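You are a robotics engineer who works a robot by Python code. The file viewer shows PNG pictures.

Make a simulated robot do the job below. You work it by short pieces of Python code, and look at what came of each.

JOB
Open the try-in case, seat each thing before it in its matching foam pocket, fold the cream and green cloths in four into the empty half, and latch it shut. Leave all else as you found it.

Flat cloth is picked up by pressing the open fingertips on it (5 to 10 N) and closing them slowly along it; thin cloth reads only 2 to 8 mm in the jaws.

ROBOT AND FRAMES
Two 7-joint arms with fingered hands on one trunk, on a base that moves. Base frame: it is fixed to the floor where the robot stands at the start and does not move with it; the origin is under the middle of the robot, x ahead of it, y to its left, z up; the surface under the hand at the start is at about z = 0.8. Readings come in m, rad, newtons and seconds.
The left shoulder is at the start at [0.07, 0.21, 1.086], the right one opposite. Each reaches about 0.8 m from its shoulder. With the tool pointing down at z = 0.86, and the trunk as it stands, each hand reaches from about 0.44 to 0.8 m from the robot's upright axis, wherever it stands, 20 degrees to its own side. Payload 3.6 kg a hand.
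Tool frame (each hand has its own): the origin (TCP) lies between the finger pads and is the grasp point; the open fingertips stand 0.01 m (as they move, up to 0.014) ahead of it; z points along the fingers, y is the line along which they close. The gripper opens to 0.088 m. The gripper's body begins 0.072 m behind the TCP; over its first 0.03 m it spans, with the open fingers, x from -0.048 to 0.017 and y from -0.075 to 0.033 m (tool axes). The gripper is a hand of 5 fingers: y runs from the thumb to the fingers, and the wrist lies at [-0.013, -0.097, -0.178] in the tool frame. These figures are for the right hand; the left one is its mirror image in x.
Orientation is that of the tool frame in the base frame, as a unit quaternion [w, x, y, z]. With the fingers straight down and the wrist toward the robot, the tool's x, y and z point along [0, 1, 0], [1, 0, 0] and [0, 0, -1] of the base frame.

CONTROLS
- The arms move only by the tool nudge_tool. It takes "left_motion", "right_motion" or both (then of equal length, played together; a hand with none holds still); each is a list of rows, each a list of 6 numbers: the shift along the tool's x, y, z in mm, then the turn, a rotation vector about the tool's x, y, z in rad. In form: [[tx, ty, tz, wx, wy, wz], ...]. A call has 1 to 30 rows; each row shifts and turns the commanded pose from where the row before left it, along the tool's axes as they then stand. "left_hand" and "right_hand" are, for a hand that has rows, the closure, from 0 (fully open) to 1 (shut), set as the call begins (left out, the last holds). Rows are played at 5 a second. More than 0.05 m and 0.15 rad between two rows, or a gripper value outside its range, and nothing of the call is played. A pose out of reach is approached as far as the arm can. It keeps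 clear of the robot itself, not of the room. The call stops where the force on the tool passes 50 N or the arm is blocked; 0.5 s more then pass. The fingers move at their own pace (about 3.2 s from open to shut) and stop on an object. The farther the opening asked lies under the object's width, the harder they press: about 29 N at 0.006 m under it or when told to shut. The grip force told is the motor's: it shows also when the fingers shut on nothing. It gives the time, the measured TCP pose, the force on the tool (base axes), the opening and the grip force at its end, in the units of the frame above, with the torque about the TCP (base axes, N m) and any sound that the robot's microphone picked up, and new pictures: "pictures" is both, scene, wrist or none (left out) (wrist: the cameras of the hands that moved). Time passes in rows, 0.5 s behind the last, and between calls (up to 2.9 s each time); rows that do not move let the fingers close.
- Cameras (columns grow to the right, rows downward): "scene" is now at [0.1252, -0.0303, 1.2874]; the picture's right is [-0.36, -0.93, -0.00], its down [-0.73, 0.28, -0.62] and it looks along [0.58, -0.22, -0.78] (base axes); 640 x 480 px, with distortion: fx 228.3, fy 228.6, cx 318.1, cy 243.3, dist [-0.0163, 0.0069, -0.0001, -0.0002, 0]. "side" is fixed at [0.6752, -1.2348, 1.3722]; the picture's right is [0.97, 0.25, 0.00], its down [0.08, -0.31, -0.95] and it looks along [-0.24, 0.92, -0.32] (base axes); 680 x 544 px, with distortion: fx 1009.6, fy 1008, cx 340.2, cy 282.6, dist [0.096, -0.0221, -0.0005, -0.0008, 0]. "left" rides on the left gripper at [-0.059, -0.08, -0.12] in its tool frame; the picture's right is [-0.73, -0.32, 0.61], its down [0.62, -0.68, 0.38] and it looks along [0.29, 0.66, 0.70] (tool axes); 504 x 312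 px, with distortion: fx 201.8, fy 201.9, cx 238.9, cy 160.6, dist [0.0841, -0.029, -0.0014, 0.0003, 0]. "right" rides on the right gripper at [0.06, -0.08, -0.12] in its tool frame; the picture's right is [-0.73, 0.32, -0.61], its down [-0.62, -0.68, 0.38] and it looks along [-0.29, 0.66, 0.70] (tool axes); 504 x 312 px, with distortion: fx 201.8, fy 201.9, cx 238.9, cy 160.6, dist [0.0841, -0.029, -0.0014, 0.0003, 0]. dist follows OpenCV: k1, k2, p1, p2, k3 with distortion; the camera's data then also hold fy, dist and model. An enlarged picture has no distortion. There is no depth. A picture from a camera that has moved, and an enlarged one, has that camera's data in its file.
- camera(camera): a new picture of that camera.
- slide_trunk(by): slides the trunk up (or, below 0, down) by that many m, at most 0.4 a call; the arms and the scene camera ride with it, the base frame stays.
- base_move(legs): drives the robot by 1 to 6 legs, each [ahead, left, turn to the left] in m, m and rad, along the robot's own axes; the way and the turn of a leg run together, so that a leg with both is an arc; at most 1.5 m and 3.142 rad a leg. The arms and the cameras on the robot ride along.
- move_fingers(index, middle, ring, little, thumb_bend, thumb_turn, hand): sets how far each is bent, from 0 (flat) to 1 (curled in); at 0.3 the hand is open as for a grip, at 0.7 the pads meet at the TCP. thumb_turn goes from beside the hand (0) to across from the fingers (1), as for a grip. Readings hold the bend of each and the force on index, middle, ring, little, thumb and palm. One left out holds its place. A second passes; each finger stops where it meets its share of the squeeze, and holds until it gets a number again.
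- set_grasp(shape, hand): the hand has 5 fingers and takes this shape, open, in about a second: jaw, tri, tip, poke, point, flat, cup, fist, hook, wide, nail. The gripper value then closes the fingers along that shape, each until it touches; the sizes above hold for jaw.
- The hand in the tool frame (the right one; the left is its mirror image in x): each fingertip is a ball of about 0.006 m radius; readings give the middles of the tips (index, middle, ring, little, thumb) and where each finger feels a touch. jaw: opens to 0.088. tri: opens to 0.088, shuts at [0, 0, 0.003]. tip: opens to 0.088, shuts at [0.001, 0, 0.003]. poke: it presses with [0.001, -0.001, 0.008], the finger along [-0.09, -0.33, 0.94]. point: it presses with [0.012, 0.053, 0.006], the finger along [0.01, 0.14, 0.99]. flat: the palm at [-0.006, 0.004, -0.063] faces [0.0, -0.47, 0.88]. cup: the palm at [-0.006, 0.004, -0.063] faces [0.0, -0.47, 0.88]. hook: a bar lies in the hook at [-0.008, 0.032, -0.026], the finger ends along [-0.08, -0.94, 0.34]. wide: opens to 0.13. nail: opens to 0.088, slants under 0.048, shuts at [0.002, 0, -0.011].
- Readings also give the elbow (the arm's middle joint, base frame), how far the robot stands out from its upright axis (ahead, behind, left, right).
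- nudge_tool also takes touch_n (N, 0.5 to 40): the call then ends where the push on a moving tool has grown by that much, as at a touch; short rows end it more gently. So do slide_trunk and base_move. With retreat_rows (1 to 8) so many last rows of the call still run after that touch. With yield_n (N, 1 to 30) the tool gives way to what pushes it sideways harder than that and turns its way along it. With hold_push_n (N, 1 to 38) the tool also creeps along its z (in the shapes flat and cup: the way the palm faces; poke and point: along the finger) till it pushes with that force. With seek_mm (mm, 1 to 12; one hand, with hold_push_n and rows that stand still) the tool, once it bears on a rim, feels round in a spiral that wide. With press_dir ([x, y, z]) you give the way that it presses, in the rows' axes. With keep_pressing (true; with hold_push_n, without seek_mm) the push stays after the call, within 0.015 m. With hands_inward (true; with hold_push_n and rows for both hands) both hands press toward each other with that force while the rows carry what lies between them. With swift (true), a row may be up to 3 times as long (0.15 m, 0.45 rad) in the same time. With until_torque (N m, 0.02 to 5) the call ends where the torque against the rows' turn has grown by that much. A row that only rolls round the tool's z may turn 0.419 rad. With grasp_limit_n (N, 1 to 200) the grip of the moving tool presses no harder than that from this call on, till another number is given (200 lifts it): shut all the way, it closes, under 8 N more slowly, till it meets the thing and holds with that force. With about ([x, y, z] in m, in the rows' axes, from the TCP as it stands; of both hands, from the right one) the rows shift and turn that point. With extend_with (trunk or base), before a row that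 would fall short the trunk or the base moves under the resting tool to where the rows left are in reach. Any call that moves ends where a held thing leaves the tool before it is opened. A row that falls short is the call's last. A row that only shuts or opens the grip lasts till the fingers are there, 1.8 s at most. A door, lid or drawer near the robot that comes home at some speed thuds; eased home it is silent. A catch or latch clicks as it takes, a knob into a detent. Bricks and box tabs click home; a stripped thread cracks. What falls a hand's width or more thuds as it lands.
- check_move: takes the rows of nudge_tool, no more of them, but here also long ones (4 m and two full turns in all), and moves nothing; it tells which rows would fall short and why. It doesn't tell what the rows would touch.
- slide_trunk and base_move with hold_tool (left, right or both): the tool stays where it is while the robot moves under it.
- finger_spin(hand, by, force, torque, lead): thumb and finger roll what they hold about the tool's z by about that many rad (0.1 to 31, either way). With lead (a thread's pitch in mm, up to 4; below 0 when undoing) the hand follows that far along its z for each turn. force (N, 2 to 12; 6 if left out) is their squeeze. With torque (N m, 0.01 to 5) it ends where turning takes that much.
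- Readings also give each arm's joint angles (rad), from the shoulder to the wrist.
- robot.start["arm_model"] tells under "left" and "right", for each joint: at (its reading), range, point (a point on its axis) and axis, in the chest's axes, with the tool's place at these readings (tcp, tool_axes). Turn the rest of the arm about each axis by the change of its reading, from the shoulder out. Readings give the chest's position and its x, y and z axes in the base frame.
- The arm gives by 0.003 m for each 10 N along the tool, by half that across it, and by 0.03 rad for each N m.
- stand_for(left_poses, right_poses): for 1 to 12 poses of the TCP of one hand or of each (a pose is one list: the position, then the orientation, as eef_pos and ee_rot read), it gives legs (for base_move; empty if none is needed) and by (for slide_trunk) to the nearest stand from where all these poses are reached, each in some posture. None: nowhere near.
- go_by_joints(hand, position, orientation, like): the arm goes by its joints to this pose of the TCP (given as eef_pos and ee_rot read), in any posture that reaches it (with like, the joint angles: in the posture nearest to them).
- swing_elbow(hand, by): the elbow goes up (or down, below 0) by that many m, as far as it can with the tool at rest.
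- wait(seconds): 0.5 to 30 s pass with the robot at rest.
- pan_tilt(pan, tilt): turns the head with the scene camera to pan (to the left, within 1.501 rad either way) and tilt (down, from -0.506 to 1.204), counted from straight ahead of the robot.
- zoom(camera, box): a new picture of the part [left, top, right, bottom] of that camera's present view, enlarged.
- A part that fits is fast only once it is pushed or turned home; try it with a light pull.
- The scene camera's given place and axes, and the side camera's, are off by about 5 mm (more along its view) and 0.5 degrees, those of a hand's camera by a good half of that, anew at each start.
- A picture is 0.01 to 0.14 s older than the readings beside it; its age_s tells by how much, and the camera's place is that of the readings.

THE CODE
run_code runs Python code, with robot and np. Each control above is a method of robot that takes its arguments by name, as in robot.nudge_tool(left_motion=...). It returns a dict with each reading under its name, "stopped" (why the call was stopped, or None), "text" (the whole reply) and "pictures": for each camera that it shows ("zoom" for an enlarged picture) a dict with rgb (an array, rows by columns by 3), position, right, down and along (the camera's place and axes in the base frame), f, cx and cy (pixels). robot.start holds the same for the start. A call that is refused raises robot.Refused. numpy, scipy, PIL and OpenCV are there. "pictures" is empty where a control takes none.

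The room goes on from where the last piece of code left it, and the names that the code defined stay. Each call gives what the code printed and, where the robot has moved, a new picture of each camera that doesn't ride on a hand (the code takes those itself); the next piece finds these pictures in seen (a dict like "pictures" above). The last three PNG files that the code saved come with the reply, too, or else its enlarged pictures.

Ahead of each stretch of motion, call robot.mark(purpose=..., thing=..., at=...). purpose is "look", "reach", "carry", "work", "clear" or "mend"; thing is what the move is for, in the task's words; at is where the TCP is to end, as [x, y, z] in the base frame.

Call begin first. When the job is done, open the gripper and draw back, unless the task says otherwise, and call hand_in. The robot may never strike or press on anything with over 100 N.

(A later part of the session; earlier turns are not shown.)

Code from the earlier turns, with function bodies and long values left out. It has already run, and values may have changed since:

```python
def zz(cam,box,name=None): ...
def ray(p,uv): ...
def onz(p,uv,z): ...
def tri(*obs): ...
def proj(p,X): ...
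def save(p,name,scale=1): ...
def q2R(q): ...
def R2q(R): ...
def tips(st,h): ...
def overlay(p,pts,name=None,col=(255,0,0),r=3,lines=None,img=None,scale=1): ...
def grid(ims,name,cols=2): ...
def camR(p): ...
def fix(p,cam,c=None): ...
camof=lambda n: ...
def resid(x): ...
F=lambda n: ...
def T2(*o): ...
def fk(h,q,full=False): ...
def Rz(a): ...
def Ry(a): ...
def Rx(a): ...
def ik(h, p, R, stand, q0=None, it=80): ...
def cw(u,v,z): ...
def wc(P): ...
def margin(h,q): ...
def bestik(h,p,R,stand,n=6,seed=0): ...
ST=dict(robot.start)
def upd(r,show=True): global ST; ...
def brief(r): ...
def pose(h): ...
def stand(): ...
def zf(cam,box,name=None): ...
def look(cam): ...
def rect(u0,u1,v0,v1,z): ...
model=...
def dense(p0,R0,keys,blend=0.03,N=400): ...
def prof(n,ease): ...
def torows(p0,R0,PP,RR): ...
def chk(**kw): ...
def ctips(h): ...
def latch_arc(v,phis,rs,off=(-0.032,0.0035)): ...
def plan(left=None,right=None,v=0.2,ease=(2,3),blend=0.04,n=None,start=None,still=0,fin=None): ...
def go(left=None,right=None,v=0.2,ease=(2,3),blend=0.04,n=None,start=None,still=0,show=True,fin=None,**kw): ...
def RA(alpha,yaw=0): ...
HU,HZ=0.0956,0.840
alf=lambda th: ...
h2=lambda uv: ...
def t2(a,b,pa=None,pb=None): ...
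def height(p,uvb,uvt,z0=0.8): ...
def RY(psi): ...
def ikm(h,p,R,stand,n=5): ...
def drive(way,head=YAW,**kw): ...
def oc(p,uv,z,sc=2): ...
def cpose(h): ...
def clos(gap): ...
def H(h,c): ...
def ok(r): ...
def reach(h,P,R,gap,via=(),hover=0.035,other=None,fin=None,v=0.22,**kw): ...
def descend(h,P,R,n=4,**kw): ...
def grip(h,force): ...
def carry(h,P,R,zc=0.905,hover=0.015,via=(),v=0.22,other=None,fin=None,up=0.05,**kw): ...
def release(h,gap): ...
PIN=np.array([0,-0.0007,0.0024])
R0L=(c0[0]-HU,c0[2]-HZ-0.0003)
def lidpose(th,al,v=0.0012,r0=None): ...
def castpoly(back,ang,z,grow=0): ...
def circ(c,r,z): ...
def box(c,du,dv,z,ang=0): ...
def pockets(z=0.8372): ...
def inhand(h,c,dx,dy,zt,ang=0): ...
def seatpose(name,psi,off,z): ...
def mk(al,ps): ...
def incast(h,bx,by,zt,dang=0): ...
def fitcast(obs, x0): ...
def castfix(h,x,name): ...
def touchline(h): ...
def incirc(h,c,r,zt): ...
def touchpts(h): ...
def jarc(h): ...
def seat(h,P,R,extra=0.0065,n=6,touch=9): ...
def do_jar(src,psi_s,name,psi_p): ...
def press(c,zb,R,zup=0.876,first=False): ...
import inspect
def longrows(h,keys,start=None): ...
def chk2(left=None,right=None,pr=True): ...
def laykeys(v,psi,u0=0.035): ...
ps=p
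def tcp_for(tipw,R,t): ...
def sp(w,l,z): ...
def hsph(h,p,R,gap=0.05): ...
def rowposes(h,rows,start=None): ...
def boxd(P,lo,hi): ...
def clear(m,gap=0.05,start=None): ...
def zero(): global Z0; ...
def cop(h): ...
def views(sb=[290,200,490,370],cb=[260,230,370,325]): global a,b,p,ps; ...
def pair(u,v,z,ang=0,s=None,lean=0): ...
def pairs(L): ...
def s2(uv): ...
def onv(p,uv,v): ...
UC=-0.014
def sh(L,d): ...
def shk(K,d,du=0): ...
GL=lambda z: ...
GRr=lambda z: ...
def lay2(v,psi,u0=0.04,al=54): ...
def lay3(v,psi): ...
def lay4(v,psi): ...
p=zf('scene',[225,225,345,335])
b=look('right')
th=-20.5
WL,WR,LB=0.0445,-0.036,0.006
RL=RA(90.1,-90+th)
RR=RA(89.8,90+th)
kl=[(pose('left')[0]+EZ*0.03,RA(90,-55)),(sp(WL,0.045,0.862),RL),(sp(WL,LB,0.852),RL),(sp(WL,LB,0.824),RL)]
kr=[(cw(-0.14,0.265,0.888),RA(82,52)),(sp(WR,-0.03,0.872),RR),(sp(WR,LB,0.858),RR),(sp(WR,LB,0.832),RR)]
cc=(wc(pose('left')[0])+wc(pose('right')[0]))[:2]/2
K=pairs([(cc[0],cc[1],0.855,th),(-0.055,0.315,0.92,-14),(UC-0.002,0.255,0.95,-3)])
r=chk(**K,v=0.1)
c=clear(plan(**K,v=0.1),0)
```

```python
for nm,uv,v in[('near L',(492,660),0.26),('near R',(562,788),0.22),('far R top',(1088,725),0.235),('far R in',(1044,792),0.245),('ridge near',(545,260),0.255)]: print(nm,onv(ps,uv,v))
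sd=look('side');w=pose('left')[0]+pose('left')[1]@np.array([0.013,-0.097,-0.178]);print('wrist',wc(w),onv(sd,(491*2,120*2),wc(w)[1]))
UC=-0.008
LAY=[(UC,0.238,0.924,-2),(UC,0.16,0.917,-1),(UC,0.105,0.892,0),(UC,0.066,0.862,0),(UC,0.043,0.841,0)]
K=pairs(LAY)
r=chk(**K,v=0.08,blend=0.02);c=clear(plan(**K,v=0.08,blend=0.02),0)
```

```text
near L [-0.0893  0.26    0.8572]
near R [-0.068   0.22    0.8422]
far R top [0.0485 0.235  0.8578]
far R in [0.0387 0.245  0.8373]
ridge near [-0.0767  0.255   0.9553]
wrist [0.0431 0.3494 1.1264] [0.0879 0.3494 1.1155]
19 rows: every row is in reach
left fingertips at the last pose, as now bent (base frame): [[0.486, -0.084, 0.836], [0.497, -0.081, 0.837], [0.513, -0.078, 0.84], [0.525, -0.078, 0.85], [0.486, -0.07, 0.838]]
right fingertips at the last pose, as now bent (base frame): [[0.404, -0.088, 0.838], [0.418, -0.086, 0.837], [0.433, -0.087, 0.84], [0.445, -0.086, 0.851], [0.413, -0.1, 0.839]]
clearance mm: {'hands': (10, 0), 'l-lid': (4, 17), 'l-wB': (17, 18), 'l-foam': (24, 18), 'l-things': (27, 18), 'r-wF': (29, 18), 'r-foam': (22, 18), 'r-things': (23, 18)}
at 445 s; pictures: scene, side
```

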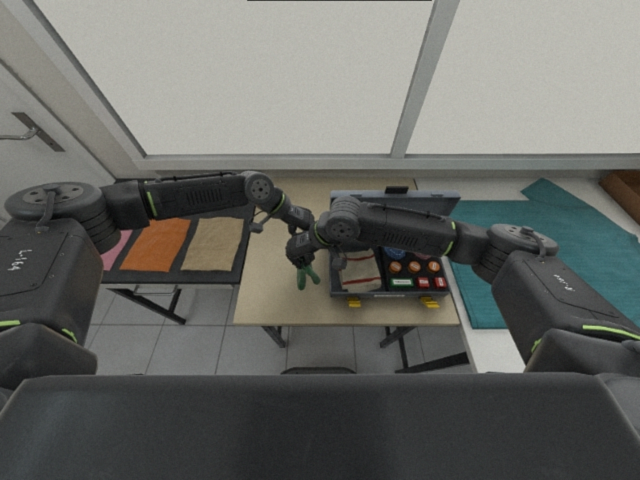

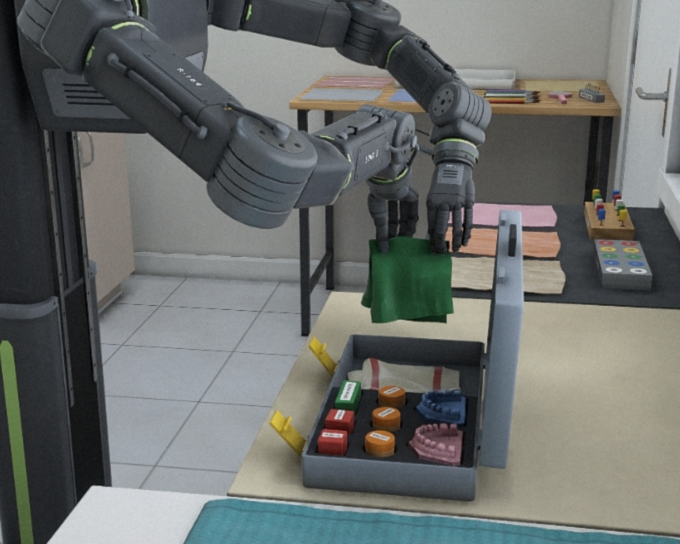

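```python
LAY=[(-0.002,0.24,0.925,-2),(-0.004,0.16,0.917,-1),(-0.007,0.105,0.892,0),(-0.008,0.066,0.862,0),(-0.009,0.043,0.841,0)]
K=pairs(LAY)
r=chk(**K,v=0.08,blend=0.02);c=clear(plan(**K,v=0.08,blend=0.02),0)
if 'every row' in r['text'] and c>0.003:
    go(**K,v=0.08,blend=0.02)
views([290,260,500,428],[300,215,420,315])
```

```text
19 rows: every row is in reach
left fingertips at the last pose, as now bent (base frame): [[0.485, -0.084, 0.836], [0.496, -0.081, 0.838], [0.512, -0.077, 0.841], [0.524, -0.077, 0.851], [0.485, -0.07, 0.839]]
right fingertips at the last pose, as now bent (base frame): [[0.403, -0.088, 0.838], [0.417, -0.086, 0.837], [0.432, -0.087, 0.84], [0.444, -0.086, 0.851], [0.412, -0.1, 0.839]]
clearance mm: {'hands': (10, 0), 'l-lid': (4, 15), 'l-wB': (18, 18), 'l-foam': (24, 18), 'l-things': (27, 18), 'r-wF': (28, 18), 'r-foam': (22, 18), 'r-things': (23, 18)}
L [ 0.4897 -0.0827  0.8402] case [0.0318 0.0423 0.8402] F [-3.5, -1.4, 0.4] gap 0.0 grip 20.0 ff [0.0, 0.0, 0.1, 0.1, 0.1, 0.1]
R [ 0.4084 -0.0906  0.8407] case [-0.0499  0.0426  0.8407] F [3.0, 1.1, -1.1] gap 0.0 grip 19.9 ff [0.1, 0.0, 0.1, 0.0, 0.1, 0.0]
  > left joints allow a turn about the tool's z of: [0.175, -0.175]
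  > right joints allow a turn about the tool's z of: [1.745, -1.222]
  err left [ 0.6153 -0.6145 -0.8   ] mm  q [1.051, -0.15, -1.656, 0.747, 1.731, -0.709, -0.902]
  err right [-0.5897 -0.4494 -0.3   ] mm  q [0.803, 0.942, -1.414, 1.689, 1.682, -0.768, -1.119]
at 450 s; pictures: scene, side, h.png, z.png, z2.png
```

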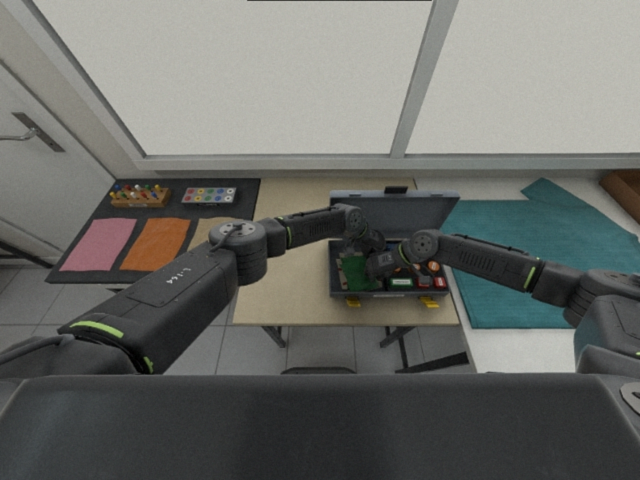

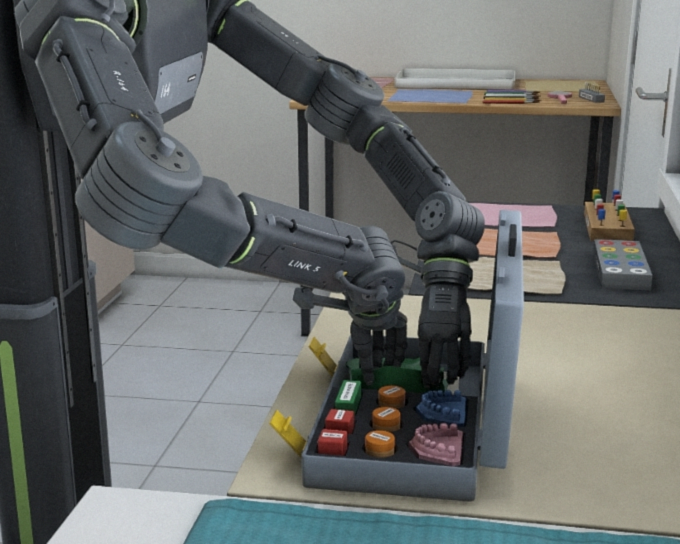

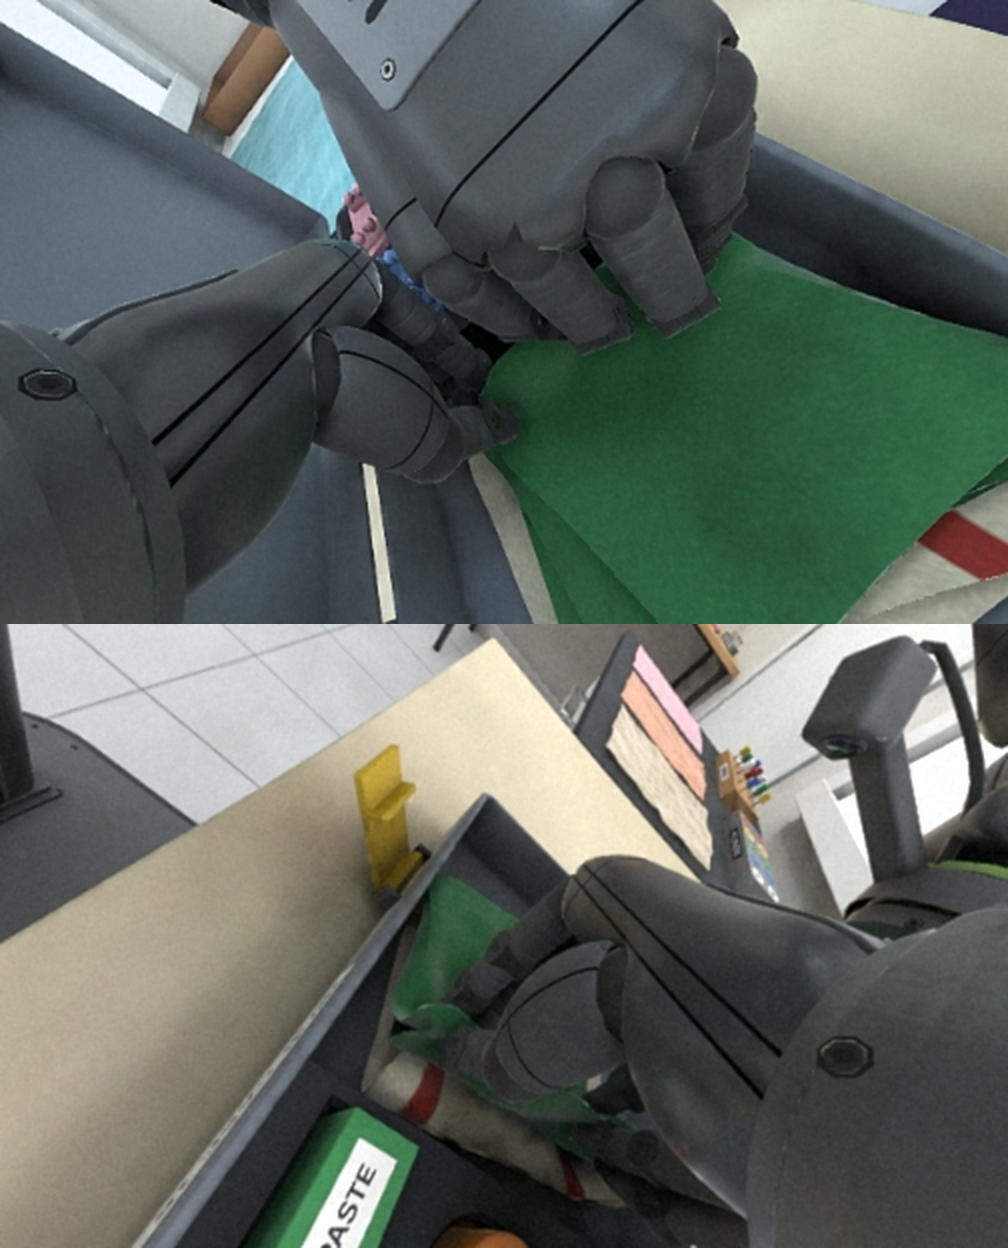

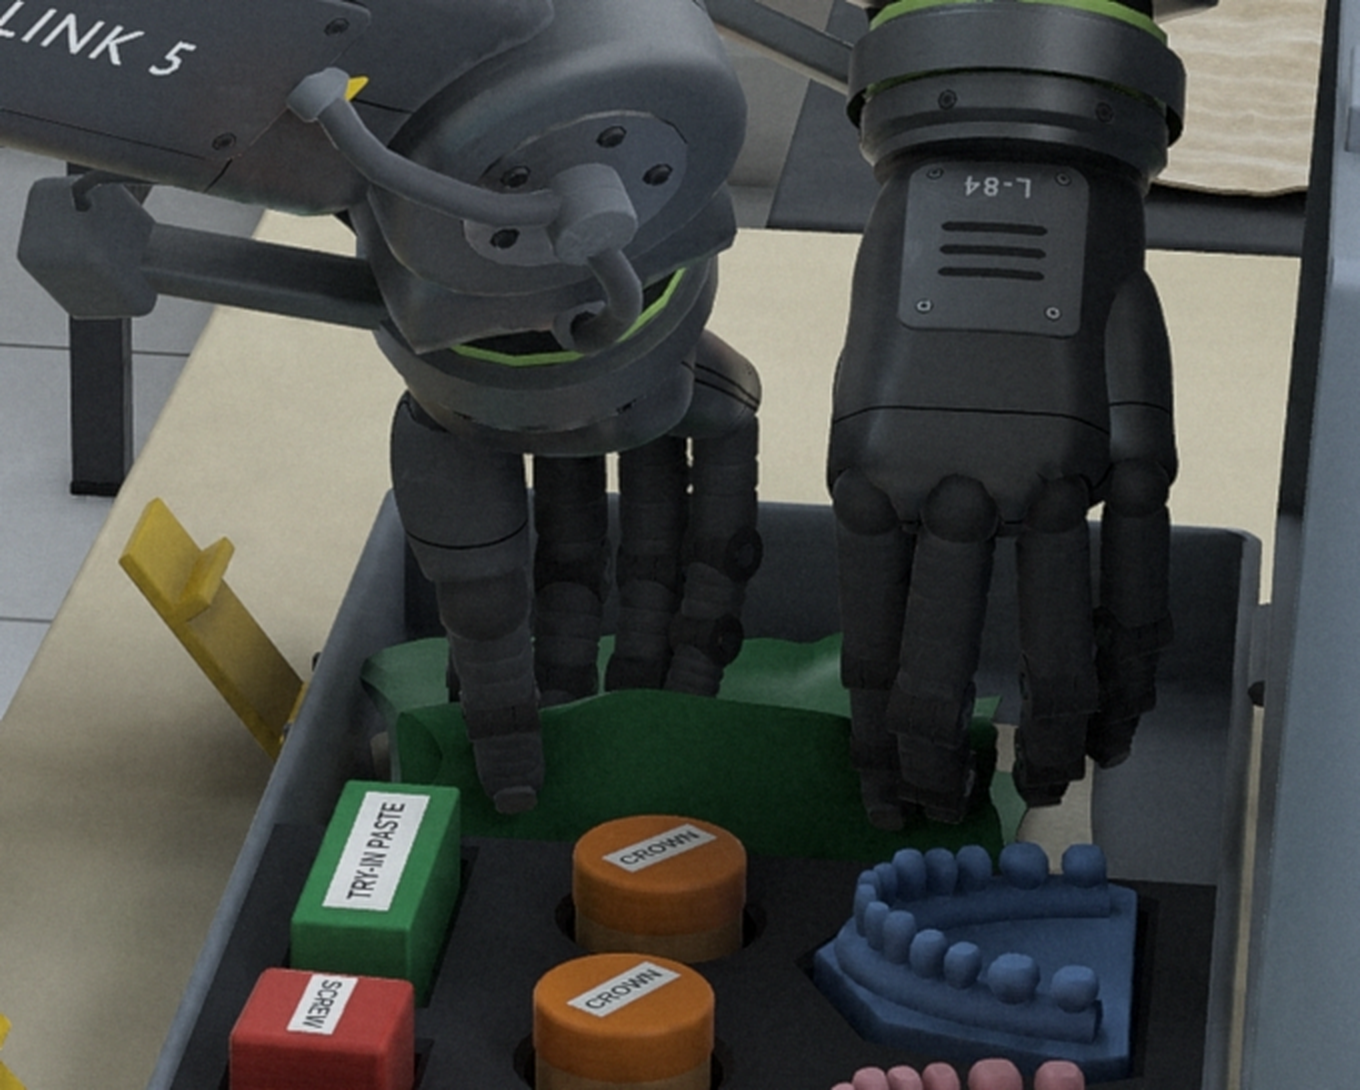

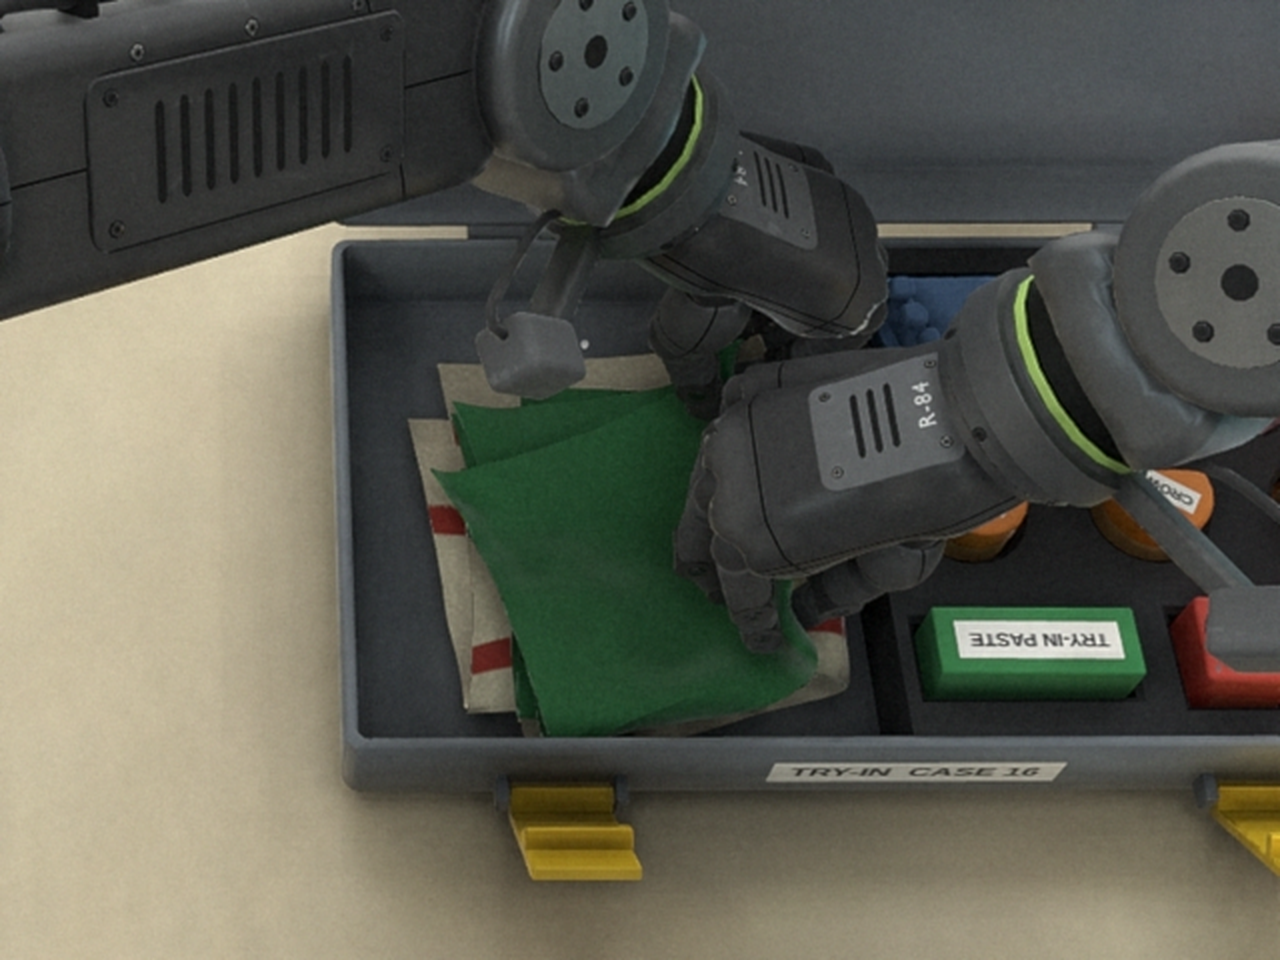

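```python
K=pairs([(-0.009,0.045,0.85),(-0.012,0.052,0.90)])
m=plan(**K,v=0.08)
m={k:[[0.]*6]*3+v for k,v in m.items()}
c=clear(m,0.03);r=robot.check_move(**m);print(r['text'][:100])
if c>0.001:
    robot.mark(purpose='clear',thing='green cloth',at=[float(x) for x in K['right'][-1][0]])
    upd(robot.nudge_tool(**m,left_hand=clos(0.03),right_hand=clos(0.03)))
    views([290,260,500,428],[300,215,420,315])
```

```text
clearance mm: {'hands': (11, 9), 'l-lid': (5, 0), 'l-wB': (18, 0), 'l-foam': (11, 0), 'l-things': (15, 0), 'r-wF': (27, 0), 'r-foam': (10, 0), 'r-things': (15, 0)}
every row is in reach
left fingertips at the last pose, as now bent (base frame): [[0.48, -0.075, 0.
L [ 0.4846 -0.0712  0.9   ] case [0.0279 0.0543 0.9   ] F [0.6, -0.7, -0.3] gap 0.0305 grip 0.1 ff [0.0, 0.1, 0.1, 0.1, 0.1, 0.1]
R [ 0.4044 -0.0797  0.9009] case [-0.0528  0.0539  0.9009] F [-0.2, -1.2, -0.5] gap 0.0307 grip 0.1 ff [0.1, 0.0, 0.0, 0.0, 0.1, 0.1]
  > left joints allow a turn about the tool's z of: [0.524, -0.175]
  > right joints allow a turn about the tool's z of: [1.571, -1.222]
at 454 s; pictures: scene, side, h.png, z.png, z2.png
```

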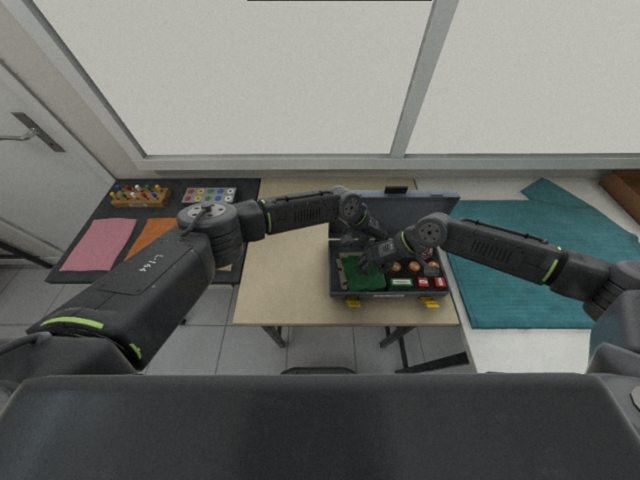

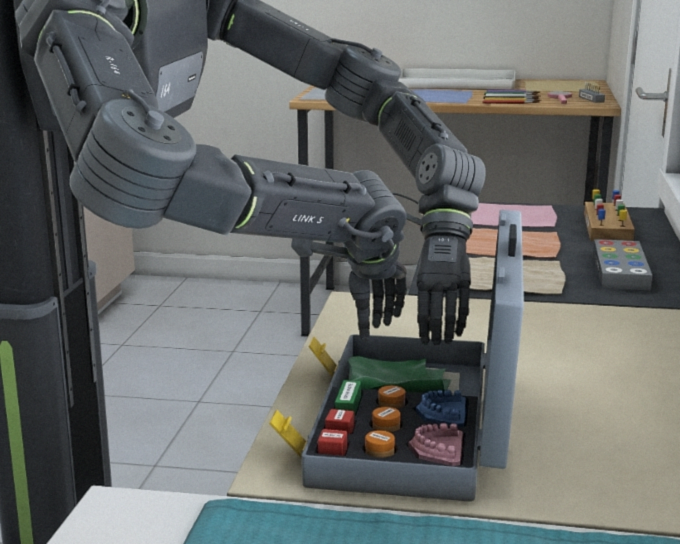

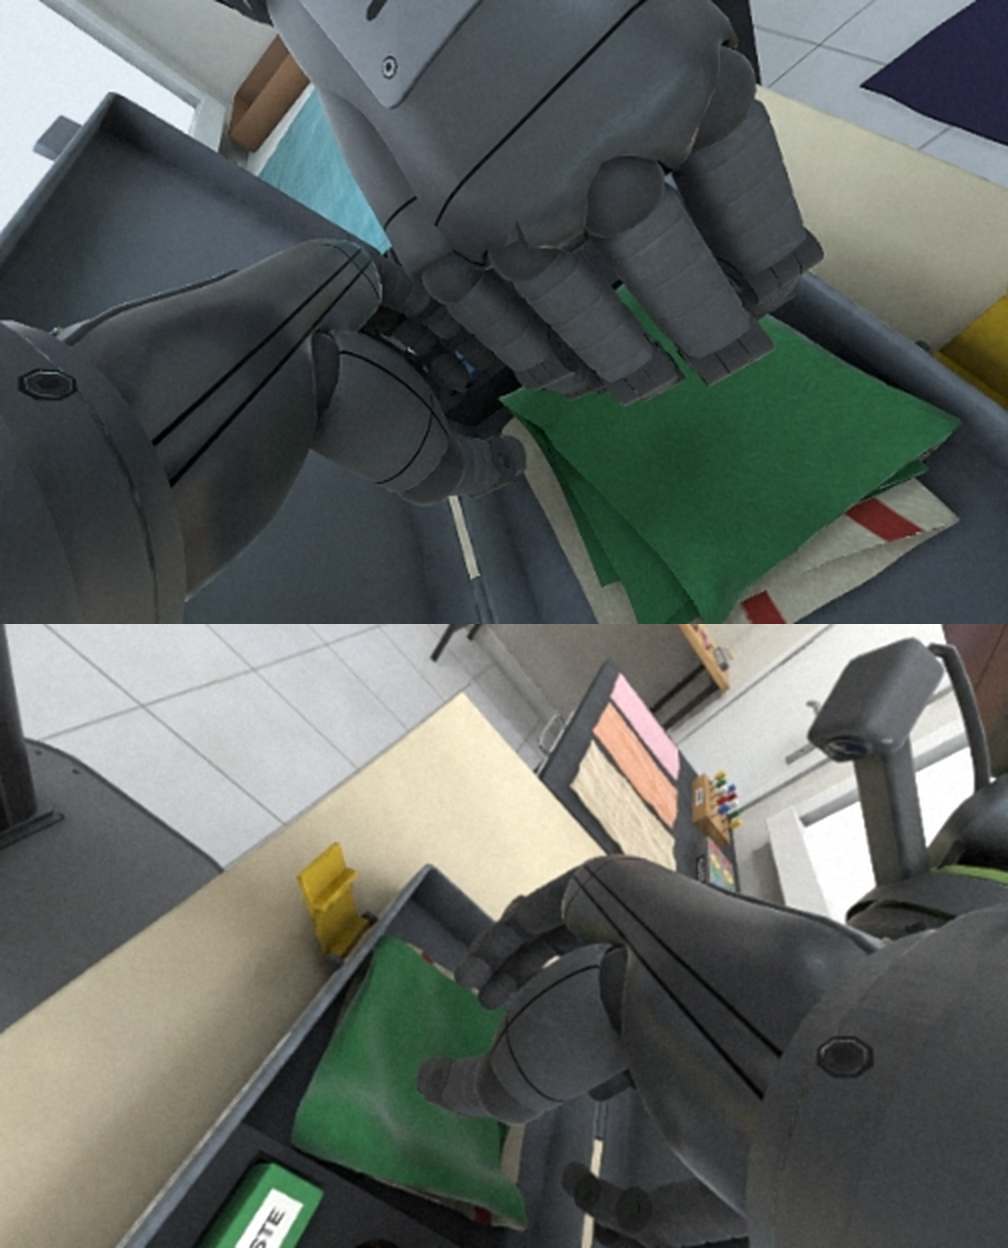

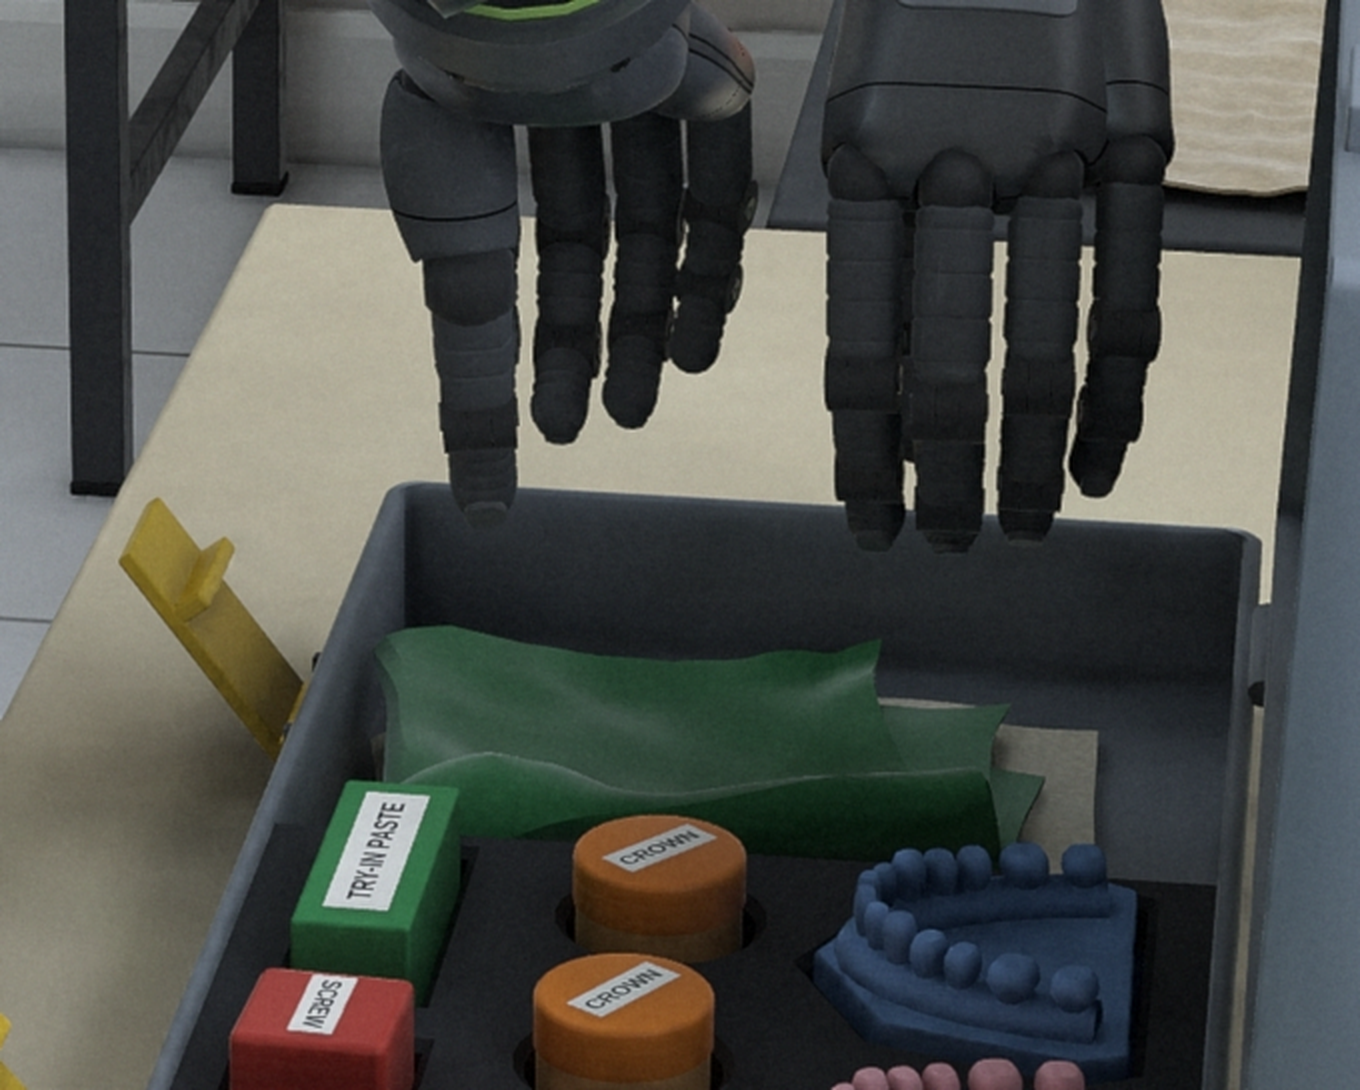

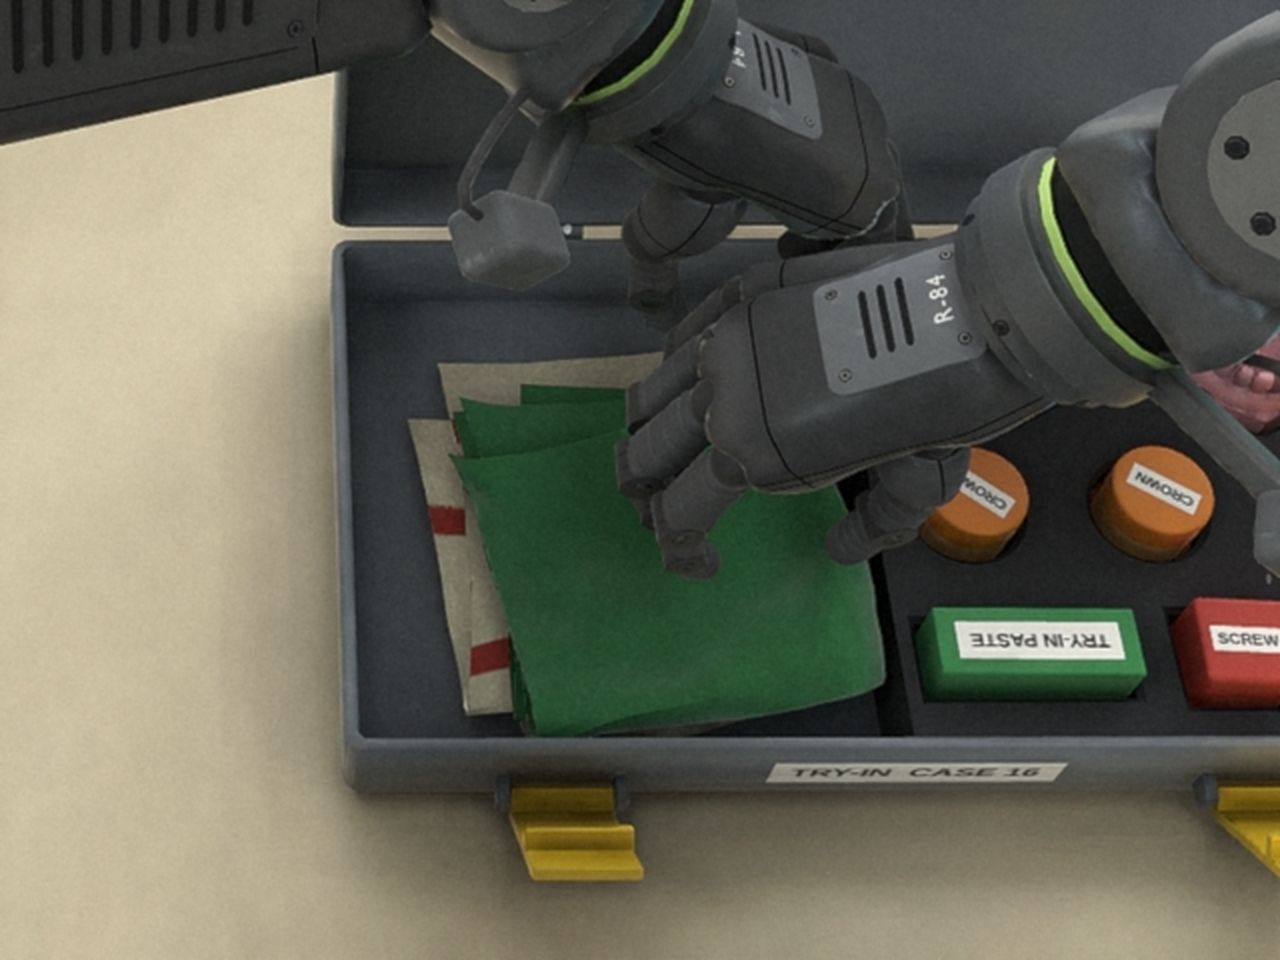

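```python
for nm,u1,u2 in[('TL',(452,456),(880,641)),('BL',(461,399),(1008,705)),('TR',(521,385),(1045,777)),('near',(535,733),(378,652))]:
    X,e=tri((p,s2(u1)),(ps,s2(u2)));print(nm,wc(X),e)
print(oc(p,(885,680),0.83),oc(p,(835,490),0.83),oc(b,(293,1143-624),0.83),oc(b,(527,1228-624),0.83))
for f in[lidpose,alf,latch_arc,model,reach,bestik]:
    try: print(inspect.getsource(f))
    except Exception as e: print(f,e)
print(PIN,R0L,HU,HZ)
print(ST['trunk travel left (down, up)'],ST['chest position'])
```

```text
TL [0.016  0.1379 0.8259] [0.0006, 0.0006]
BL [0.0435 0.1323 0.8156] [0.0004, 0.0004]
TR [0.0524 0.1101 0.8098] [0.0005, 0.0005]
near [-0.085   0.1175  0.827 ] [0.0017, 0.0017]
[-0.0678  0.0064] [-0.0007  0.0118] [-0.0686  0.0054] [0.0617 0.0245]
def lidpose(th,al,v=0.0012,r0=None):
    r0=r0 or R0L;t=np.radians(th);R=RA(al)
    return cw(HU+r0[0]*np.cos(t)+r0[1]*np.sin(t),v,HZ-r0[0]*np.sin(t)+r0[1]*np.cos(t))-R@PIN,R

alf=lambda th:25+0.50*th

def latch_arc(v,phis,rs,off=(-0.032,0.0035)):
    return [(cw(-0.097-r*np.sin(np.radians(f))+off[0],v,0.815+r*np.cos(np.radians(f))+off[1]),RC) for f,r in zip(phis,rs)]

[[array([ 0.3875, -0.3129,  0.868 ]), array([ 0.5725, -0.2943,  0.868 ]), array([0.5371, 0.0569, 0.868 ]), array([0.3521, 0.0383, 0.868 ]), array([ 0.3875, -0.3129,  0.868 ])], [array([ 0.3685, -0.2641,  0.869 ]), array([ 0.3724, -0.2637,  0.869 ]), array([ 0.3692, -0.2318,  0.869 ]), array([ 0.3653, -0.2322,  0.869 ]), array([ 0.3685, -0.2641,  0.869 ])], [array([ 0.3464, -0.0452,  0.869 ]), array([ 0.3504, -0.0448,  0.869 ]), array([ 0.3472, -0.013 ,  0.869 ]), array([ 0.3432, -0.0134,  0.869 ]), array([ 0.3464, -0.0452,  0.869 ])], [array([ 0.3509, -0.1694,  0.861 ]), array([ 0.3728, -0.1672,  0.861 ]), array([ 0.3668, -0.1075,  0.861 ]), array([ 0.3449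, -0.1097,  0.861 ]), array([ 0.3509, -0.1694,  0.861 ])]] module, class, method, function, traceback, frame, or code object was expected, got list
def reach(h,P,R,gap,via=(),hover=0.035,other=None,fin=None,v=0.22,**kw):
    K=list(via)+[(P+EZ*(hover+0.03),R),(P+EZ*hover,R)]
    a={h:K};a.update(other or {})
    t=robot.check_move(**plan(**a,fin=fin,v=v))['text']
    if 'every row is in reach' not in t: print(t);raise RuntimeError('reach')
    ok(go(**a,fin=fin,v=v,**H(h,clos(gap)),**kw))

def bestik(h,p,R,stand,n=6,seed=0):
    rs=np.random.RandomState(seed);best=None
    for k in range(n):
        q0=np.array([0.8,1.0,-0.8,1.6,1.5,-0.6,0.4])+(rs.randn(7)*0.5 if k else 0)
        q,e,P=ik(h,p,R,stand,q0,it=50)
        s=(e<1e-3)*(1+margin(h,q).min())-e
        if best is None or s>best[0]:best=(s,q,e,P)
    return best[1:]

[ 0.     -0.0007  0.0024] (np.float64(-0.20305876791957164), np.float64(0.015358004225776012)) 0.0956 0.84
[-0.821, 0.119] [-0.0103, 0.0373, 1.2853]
at 454 s; pictures: none, as the robot has not moved
```

```python
def back(k,d): return (k[0]-k[1][:,2]*d,k[1])
def latchpose(v,phi,al=35,r=0.045,extra=0.0,psi=0):
    f=np.radians(phi);R=RA(al,psi);o=0.015-extra
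    tip=cw(-0.098-r*np.sin(f)-o*np.cos(f),v,0.815+r*np.cos(f)-o*np.sin(f))
    return tip-R@np.array([-0.002,0.006,0.003]),R
ARC=[lidpose(t,alf(t)) for t in(92,75,60,45,30,15,0)]
R1=[(cw(-0.03,0.0,1.0),RA(75,35)),back(ARC[0],0.035)]+ARC
R2=[back(ARC[-1],0.04),latchpose(-0.11,45,extra=-0.012),latchpose(-0.11,20),latchpose(-0.11,0),latchpose(-0.11,0,extra=-0.04),latchpose(0.11,45,extra=-0.012),latchpose(0.11,20),latchpose(0.11,0)]
L1=[(cw(-0.02,0.27,0.95),RA(88,-75))]*len(R1)
L2=[(cw(0.0,0.1,0.93),RY(-90)),(cw(0.0,-0.09,0.90),RY(-90)),(cw(0.0,-0.09,0.877),RY(-90)),(cw(0.0,-0.09,0.877),RY(-90)),(cw(0.0,-0.09,0.89),RY(-90)),(cw(0.0,0.09,0.89),RY(-90)),(cw(0.0,0.09,0.877),RY(-90)),(cw(0.0,0.09,0.877),RY(-90))]
bx=wc([*ST['robot x, y, heading'][:2],0]);print(bx)
for su,sv in[(bx[0],bx[1]),(-0.50,0.07),(-0.53,0.06),(-0.56,0.05),(-0.56,0.01)]:
    d=bx[1]-sv;du=su-bx[0]
    print((su,sv));chk2(shk(L1+L2,d,du),shk(R1+R2,d,du))
```

```text
[-0.4538  0.2137  0.    ]
(np.float64(-0.45376916837931697), np.float64(0.21373767058790333))
    left hand would fall short: row 11, 12, 13, 14, 15 (row 11: the arm would meet the robot's body; short by 0.039 m and 0.0 rad; another posture of the arm reaches the last pose; with extend_with the robot looks for a place from which the rows are in reach)
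(-0.5, 0.07)
    every row is in reach
(-0.53, 0.06)
    every row is in reach
(-0.56, 0.05)
    left hand would fall short: row 12, 13, 14 (row 12: the arm is stretched; short by 0.019 m and 0.0 rad; another posture of the arm reaches the last pose; with extend_with the robot looks for a place from which the rows are in reach)
(-0.56, 0.01)
    every row is in reach
at 454 s; pictures: scene, side
```

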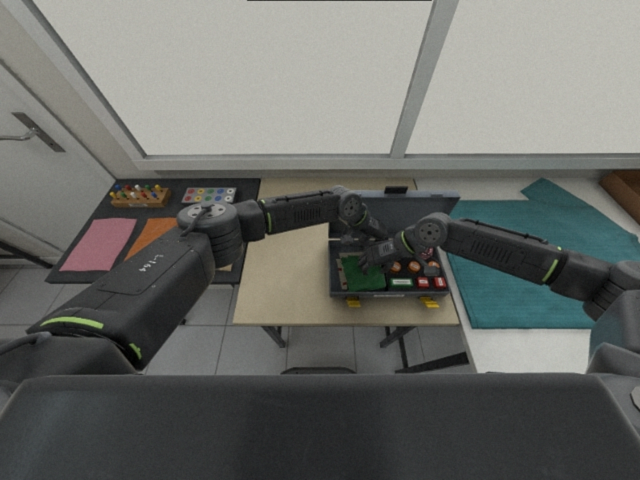

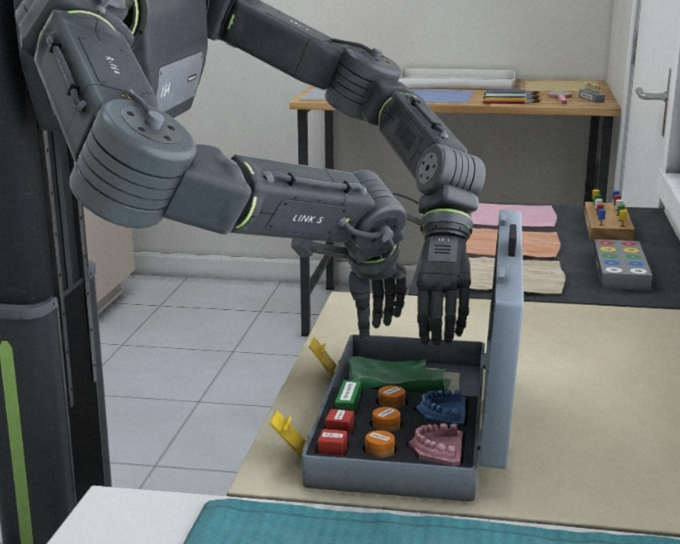

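```python
sd=zf('side',[480,200,540,270]);
t=np.radians(92)
def lp(du,dz,v): return cw(HU+du*np.cos(t)+dz*np.sin(t),v,HZ-du*np.sin(t)+dz*np.cos(t))
tab=[[lp(-0.2106,0.011,-0.03),lp(-0.2106,0.018,-0.03),lp(-0.1886,0.018,-0.03),lp(-0.1886,0.011,-0.03),lp(-0.2106,0.011,-0.03),lp(-0.2106,0.011,0.03)]]
overlay(sd,[ARC[0][0]+ARC[0][1]@PIN],'t.png',lines=tab,scale=1.5)
pre=back(ARC[0],0.035)
kr=[(cw(-0.062,0.02,0.945),RA(86,72)),(cw(-0.01,0.0,1.055),RA(74,20)),back(ARC[0],0.06),pre]
kl=[(cw(0.018,0.16,0.925),RA(90,-88)),(cw(-0.01,0.27,0.945),RA(88,-80))]
m=plan(left=kl,right=kr,v=0.2,blend=0.04,fin={'left':0.7});r=robot.check_move(**m);print(len(m['left_motion']),r['text'].split('\n')[0]);c=clear(m,0.04);print(wc(pre[0]))
for su,sv in[(-0.48,0.085),(-0.48,0.10)]:
    d=bx[1]-sv;du=su-bx[0]
    print((su,sv));chk2(shk(L1+L2,d,du),shk(R1+R2,d,du))
```

```text
16 every row is in reach
clearance mm: {'hands': (11, 1), 'l-lid': (19, 0), 'r-lid': (27, 15), 'r-tab': (20, 15)}
[0.1065 0.0012 1.078 ]
(-0.48, 0.085)
    every row is in reach
(-0.48, 0.1)
    every row is in reach
at 454 s; pictures: scene, side, t.png
```

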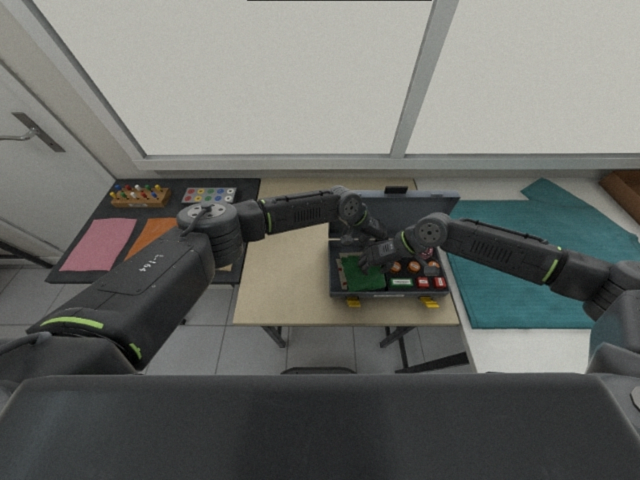

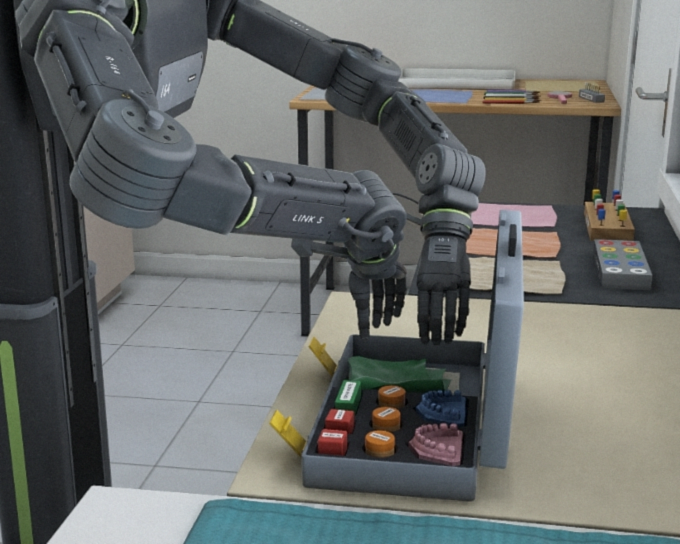

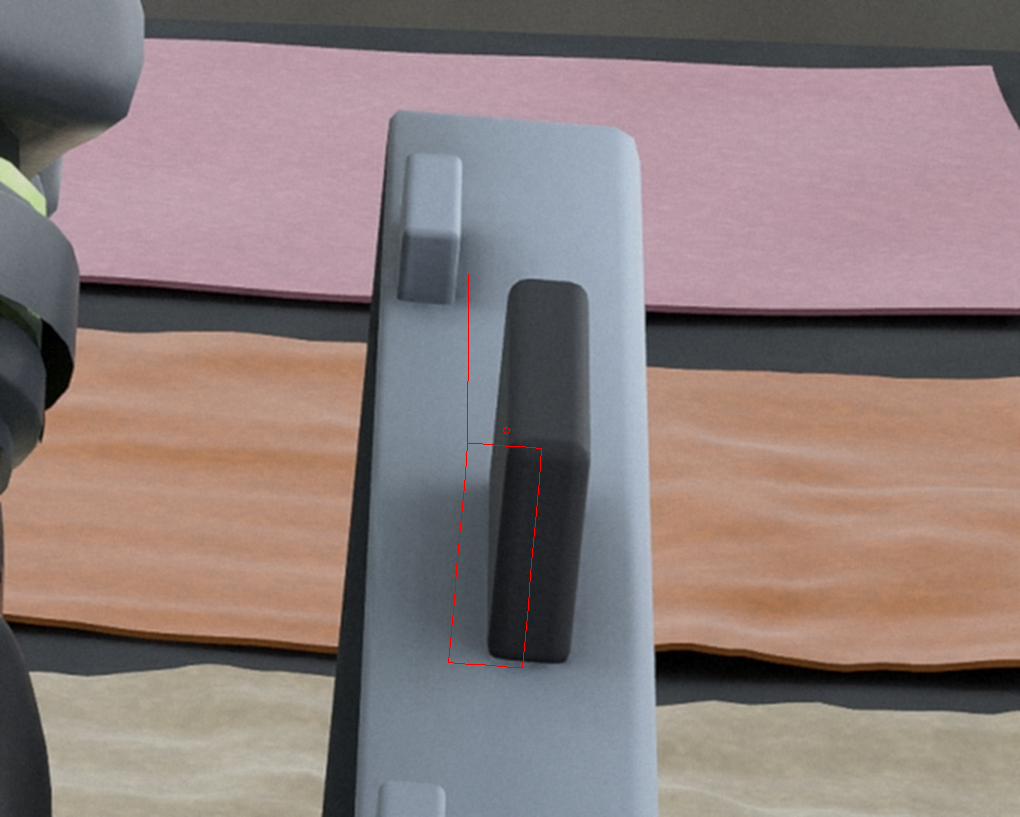

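```python
TH0=93.0;G0=lidpose(TH0,alf(92));pre=back(G0,0.03)
kr=[(cw(-0.062,0.02,0.945),RA(86,72)),(cw(-0.01,0.0,1.055),RA(74,20)),back(G0,0.06),pre]
m=plan(left=kl,right=kr,v=0.2,blend=0.04,fin={'left':0.7});r=robot.check_move(**m);c=clear(m,0.036)
if 'every row' in r['text'] and c>0.006:
    robot.mark(purpose='reach',thing="try-in case lid",at=[float(x) for x in G0[0]])
    go(left=kl,right=kr,v=0.2,blend=0.04,fin={'left':0.7},right_hand=clos(0.034),left_hand=clos(0.03))
sd=zf('side',[440,160,560,280]);save(sd,'z.png',1.5)
p=zf('scene',[315,215,465,320]);save(p,'z2.png',2)
b=look('right');save(b,'h.png',2)
```

```text
clearance mm: {'hands': (11, 1), 'l-lid': (19, 0), 'r-lid': (21, 15), 'r-tab': (12, 15)}
L [0.4253 0.1394 0.945 ] case [-0.01    0.2698  0.945 ] F [0.1, 0.3, -0.3] gap 0.0305 grip 0.1 ff [0.0, 0.1, 0.1, 0.1, 0.1, 0.0]
R [ 0.574  -0.115   1.0722] case [0.1124 0.0017 1.0722] F [0.6, -2.4, -1.0] gap 0.0339 grip 0.1 ff [0.0, 0.0, 0.0, 0.1, 0.0, 0.0]
  > left joints allow a turn about the tool's z of: [2.618, -1.396]
  > right joints allow a turn about the tool's z of: [0.349, -3.665]
  err left [ 0.0005 -0.2396  0.    ] mm  q [1.213, 0.77, -1.648, 1.854, 1.471, -0.686, -0.401]
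  err right [ 0.7044  0.6173 -0.6394] mm  q [0.93, 0.977, -1.052, 2.07, 0.414, -1.175, 1.098]
at 458 s; pictures: scene, side, z.png, z2.png, h.png
```

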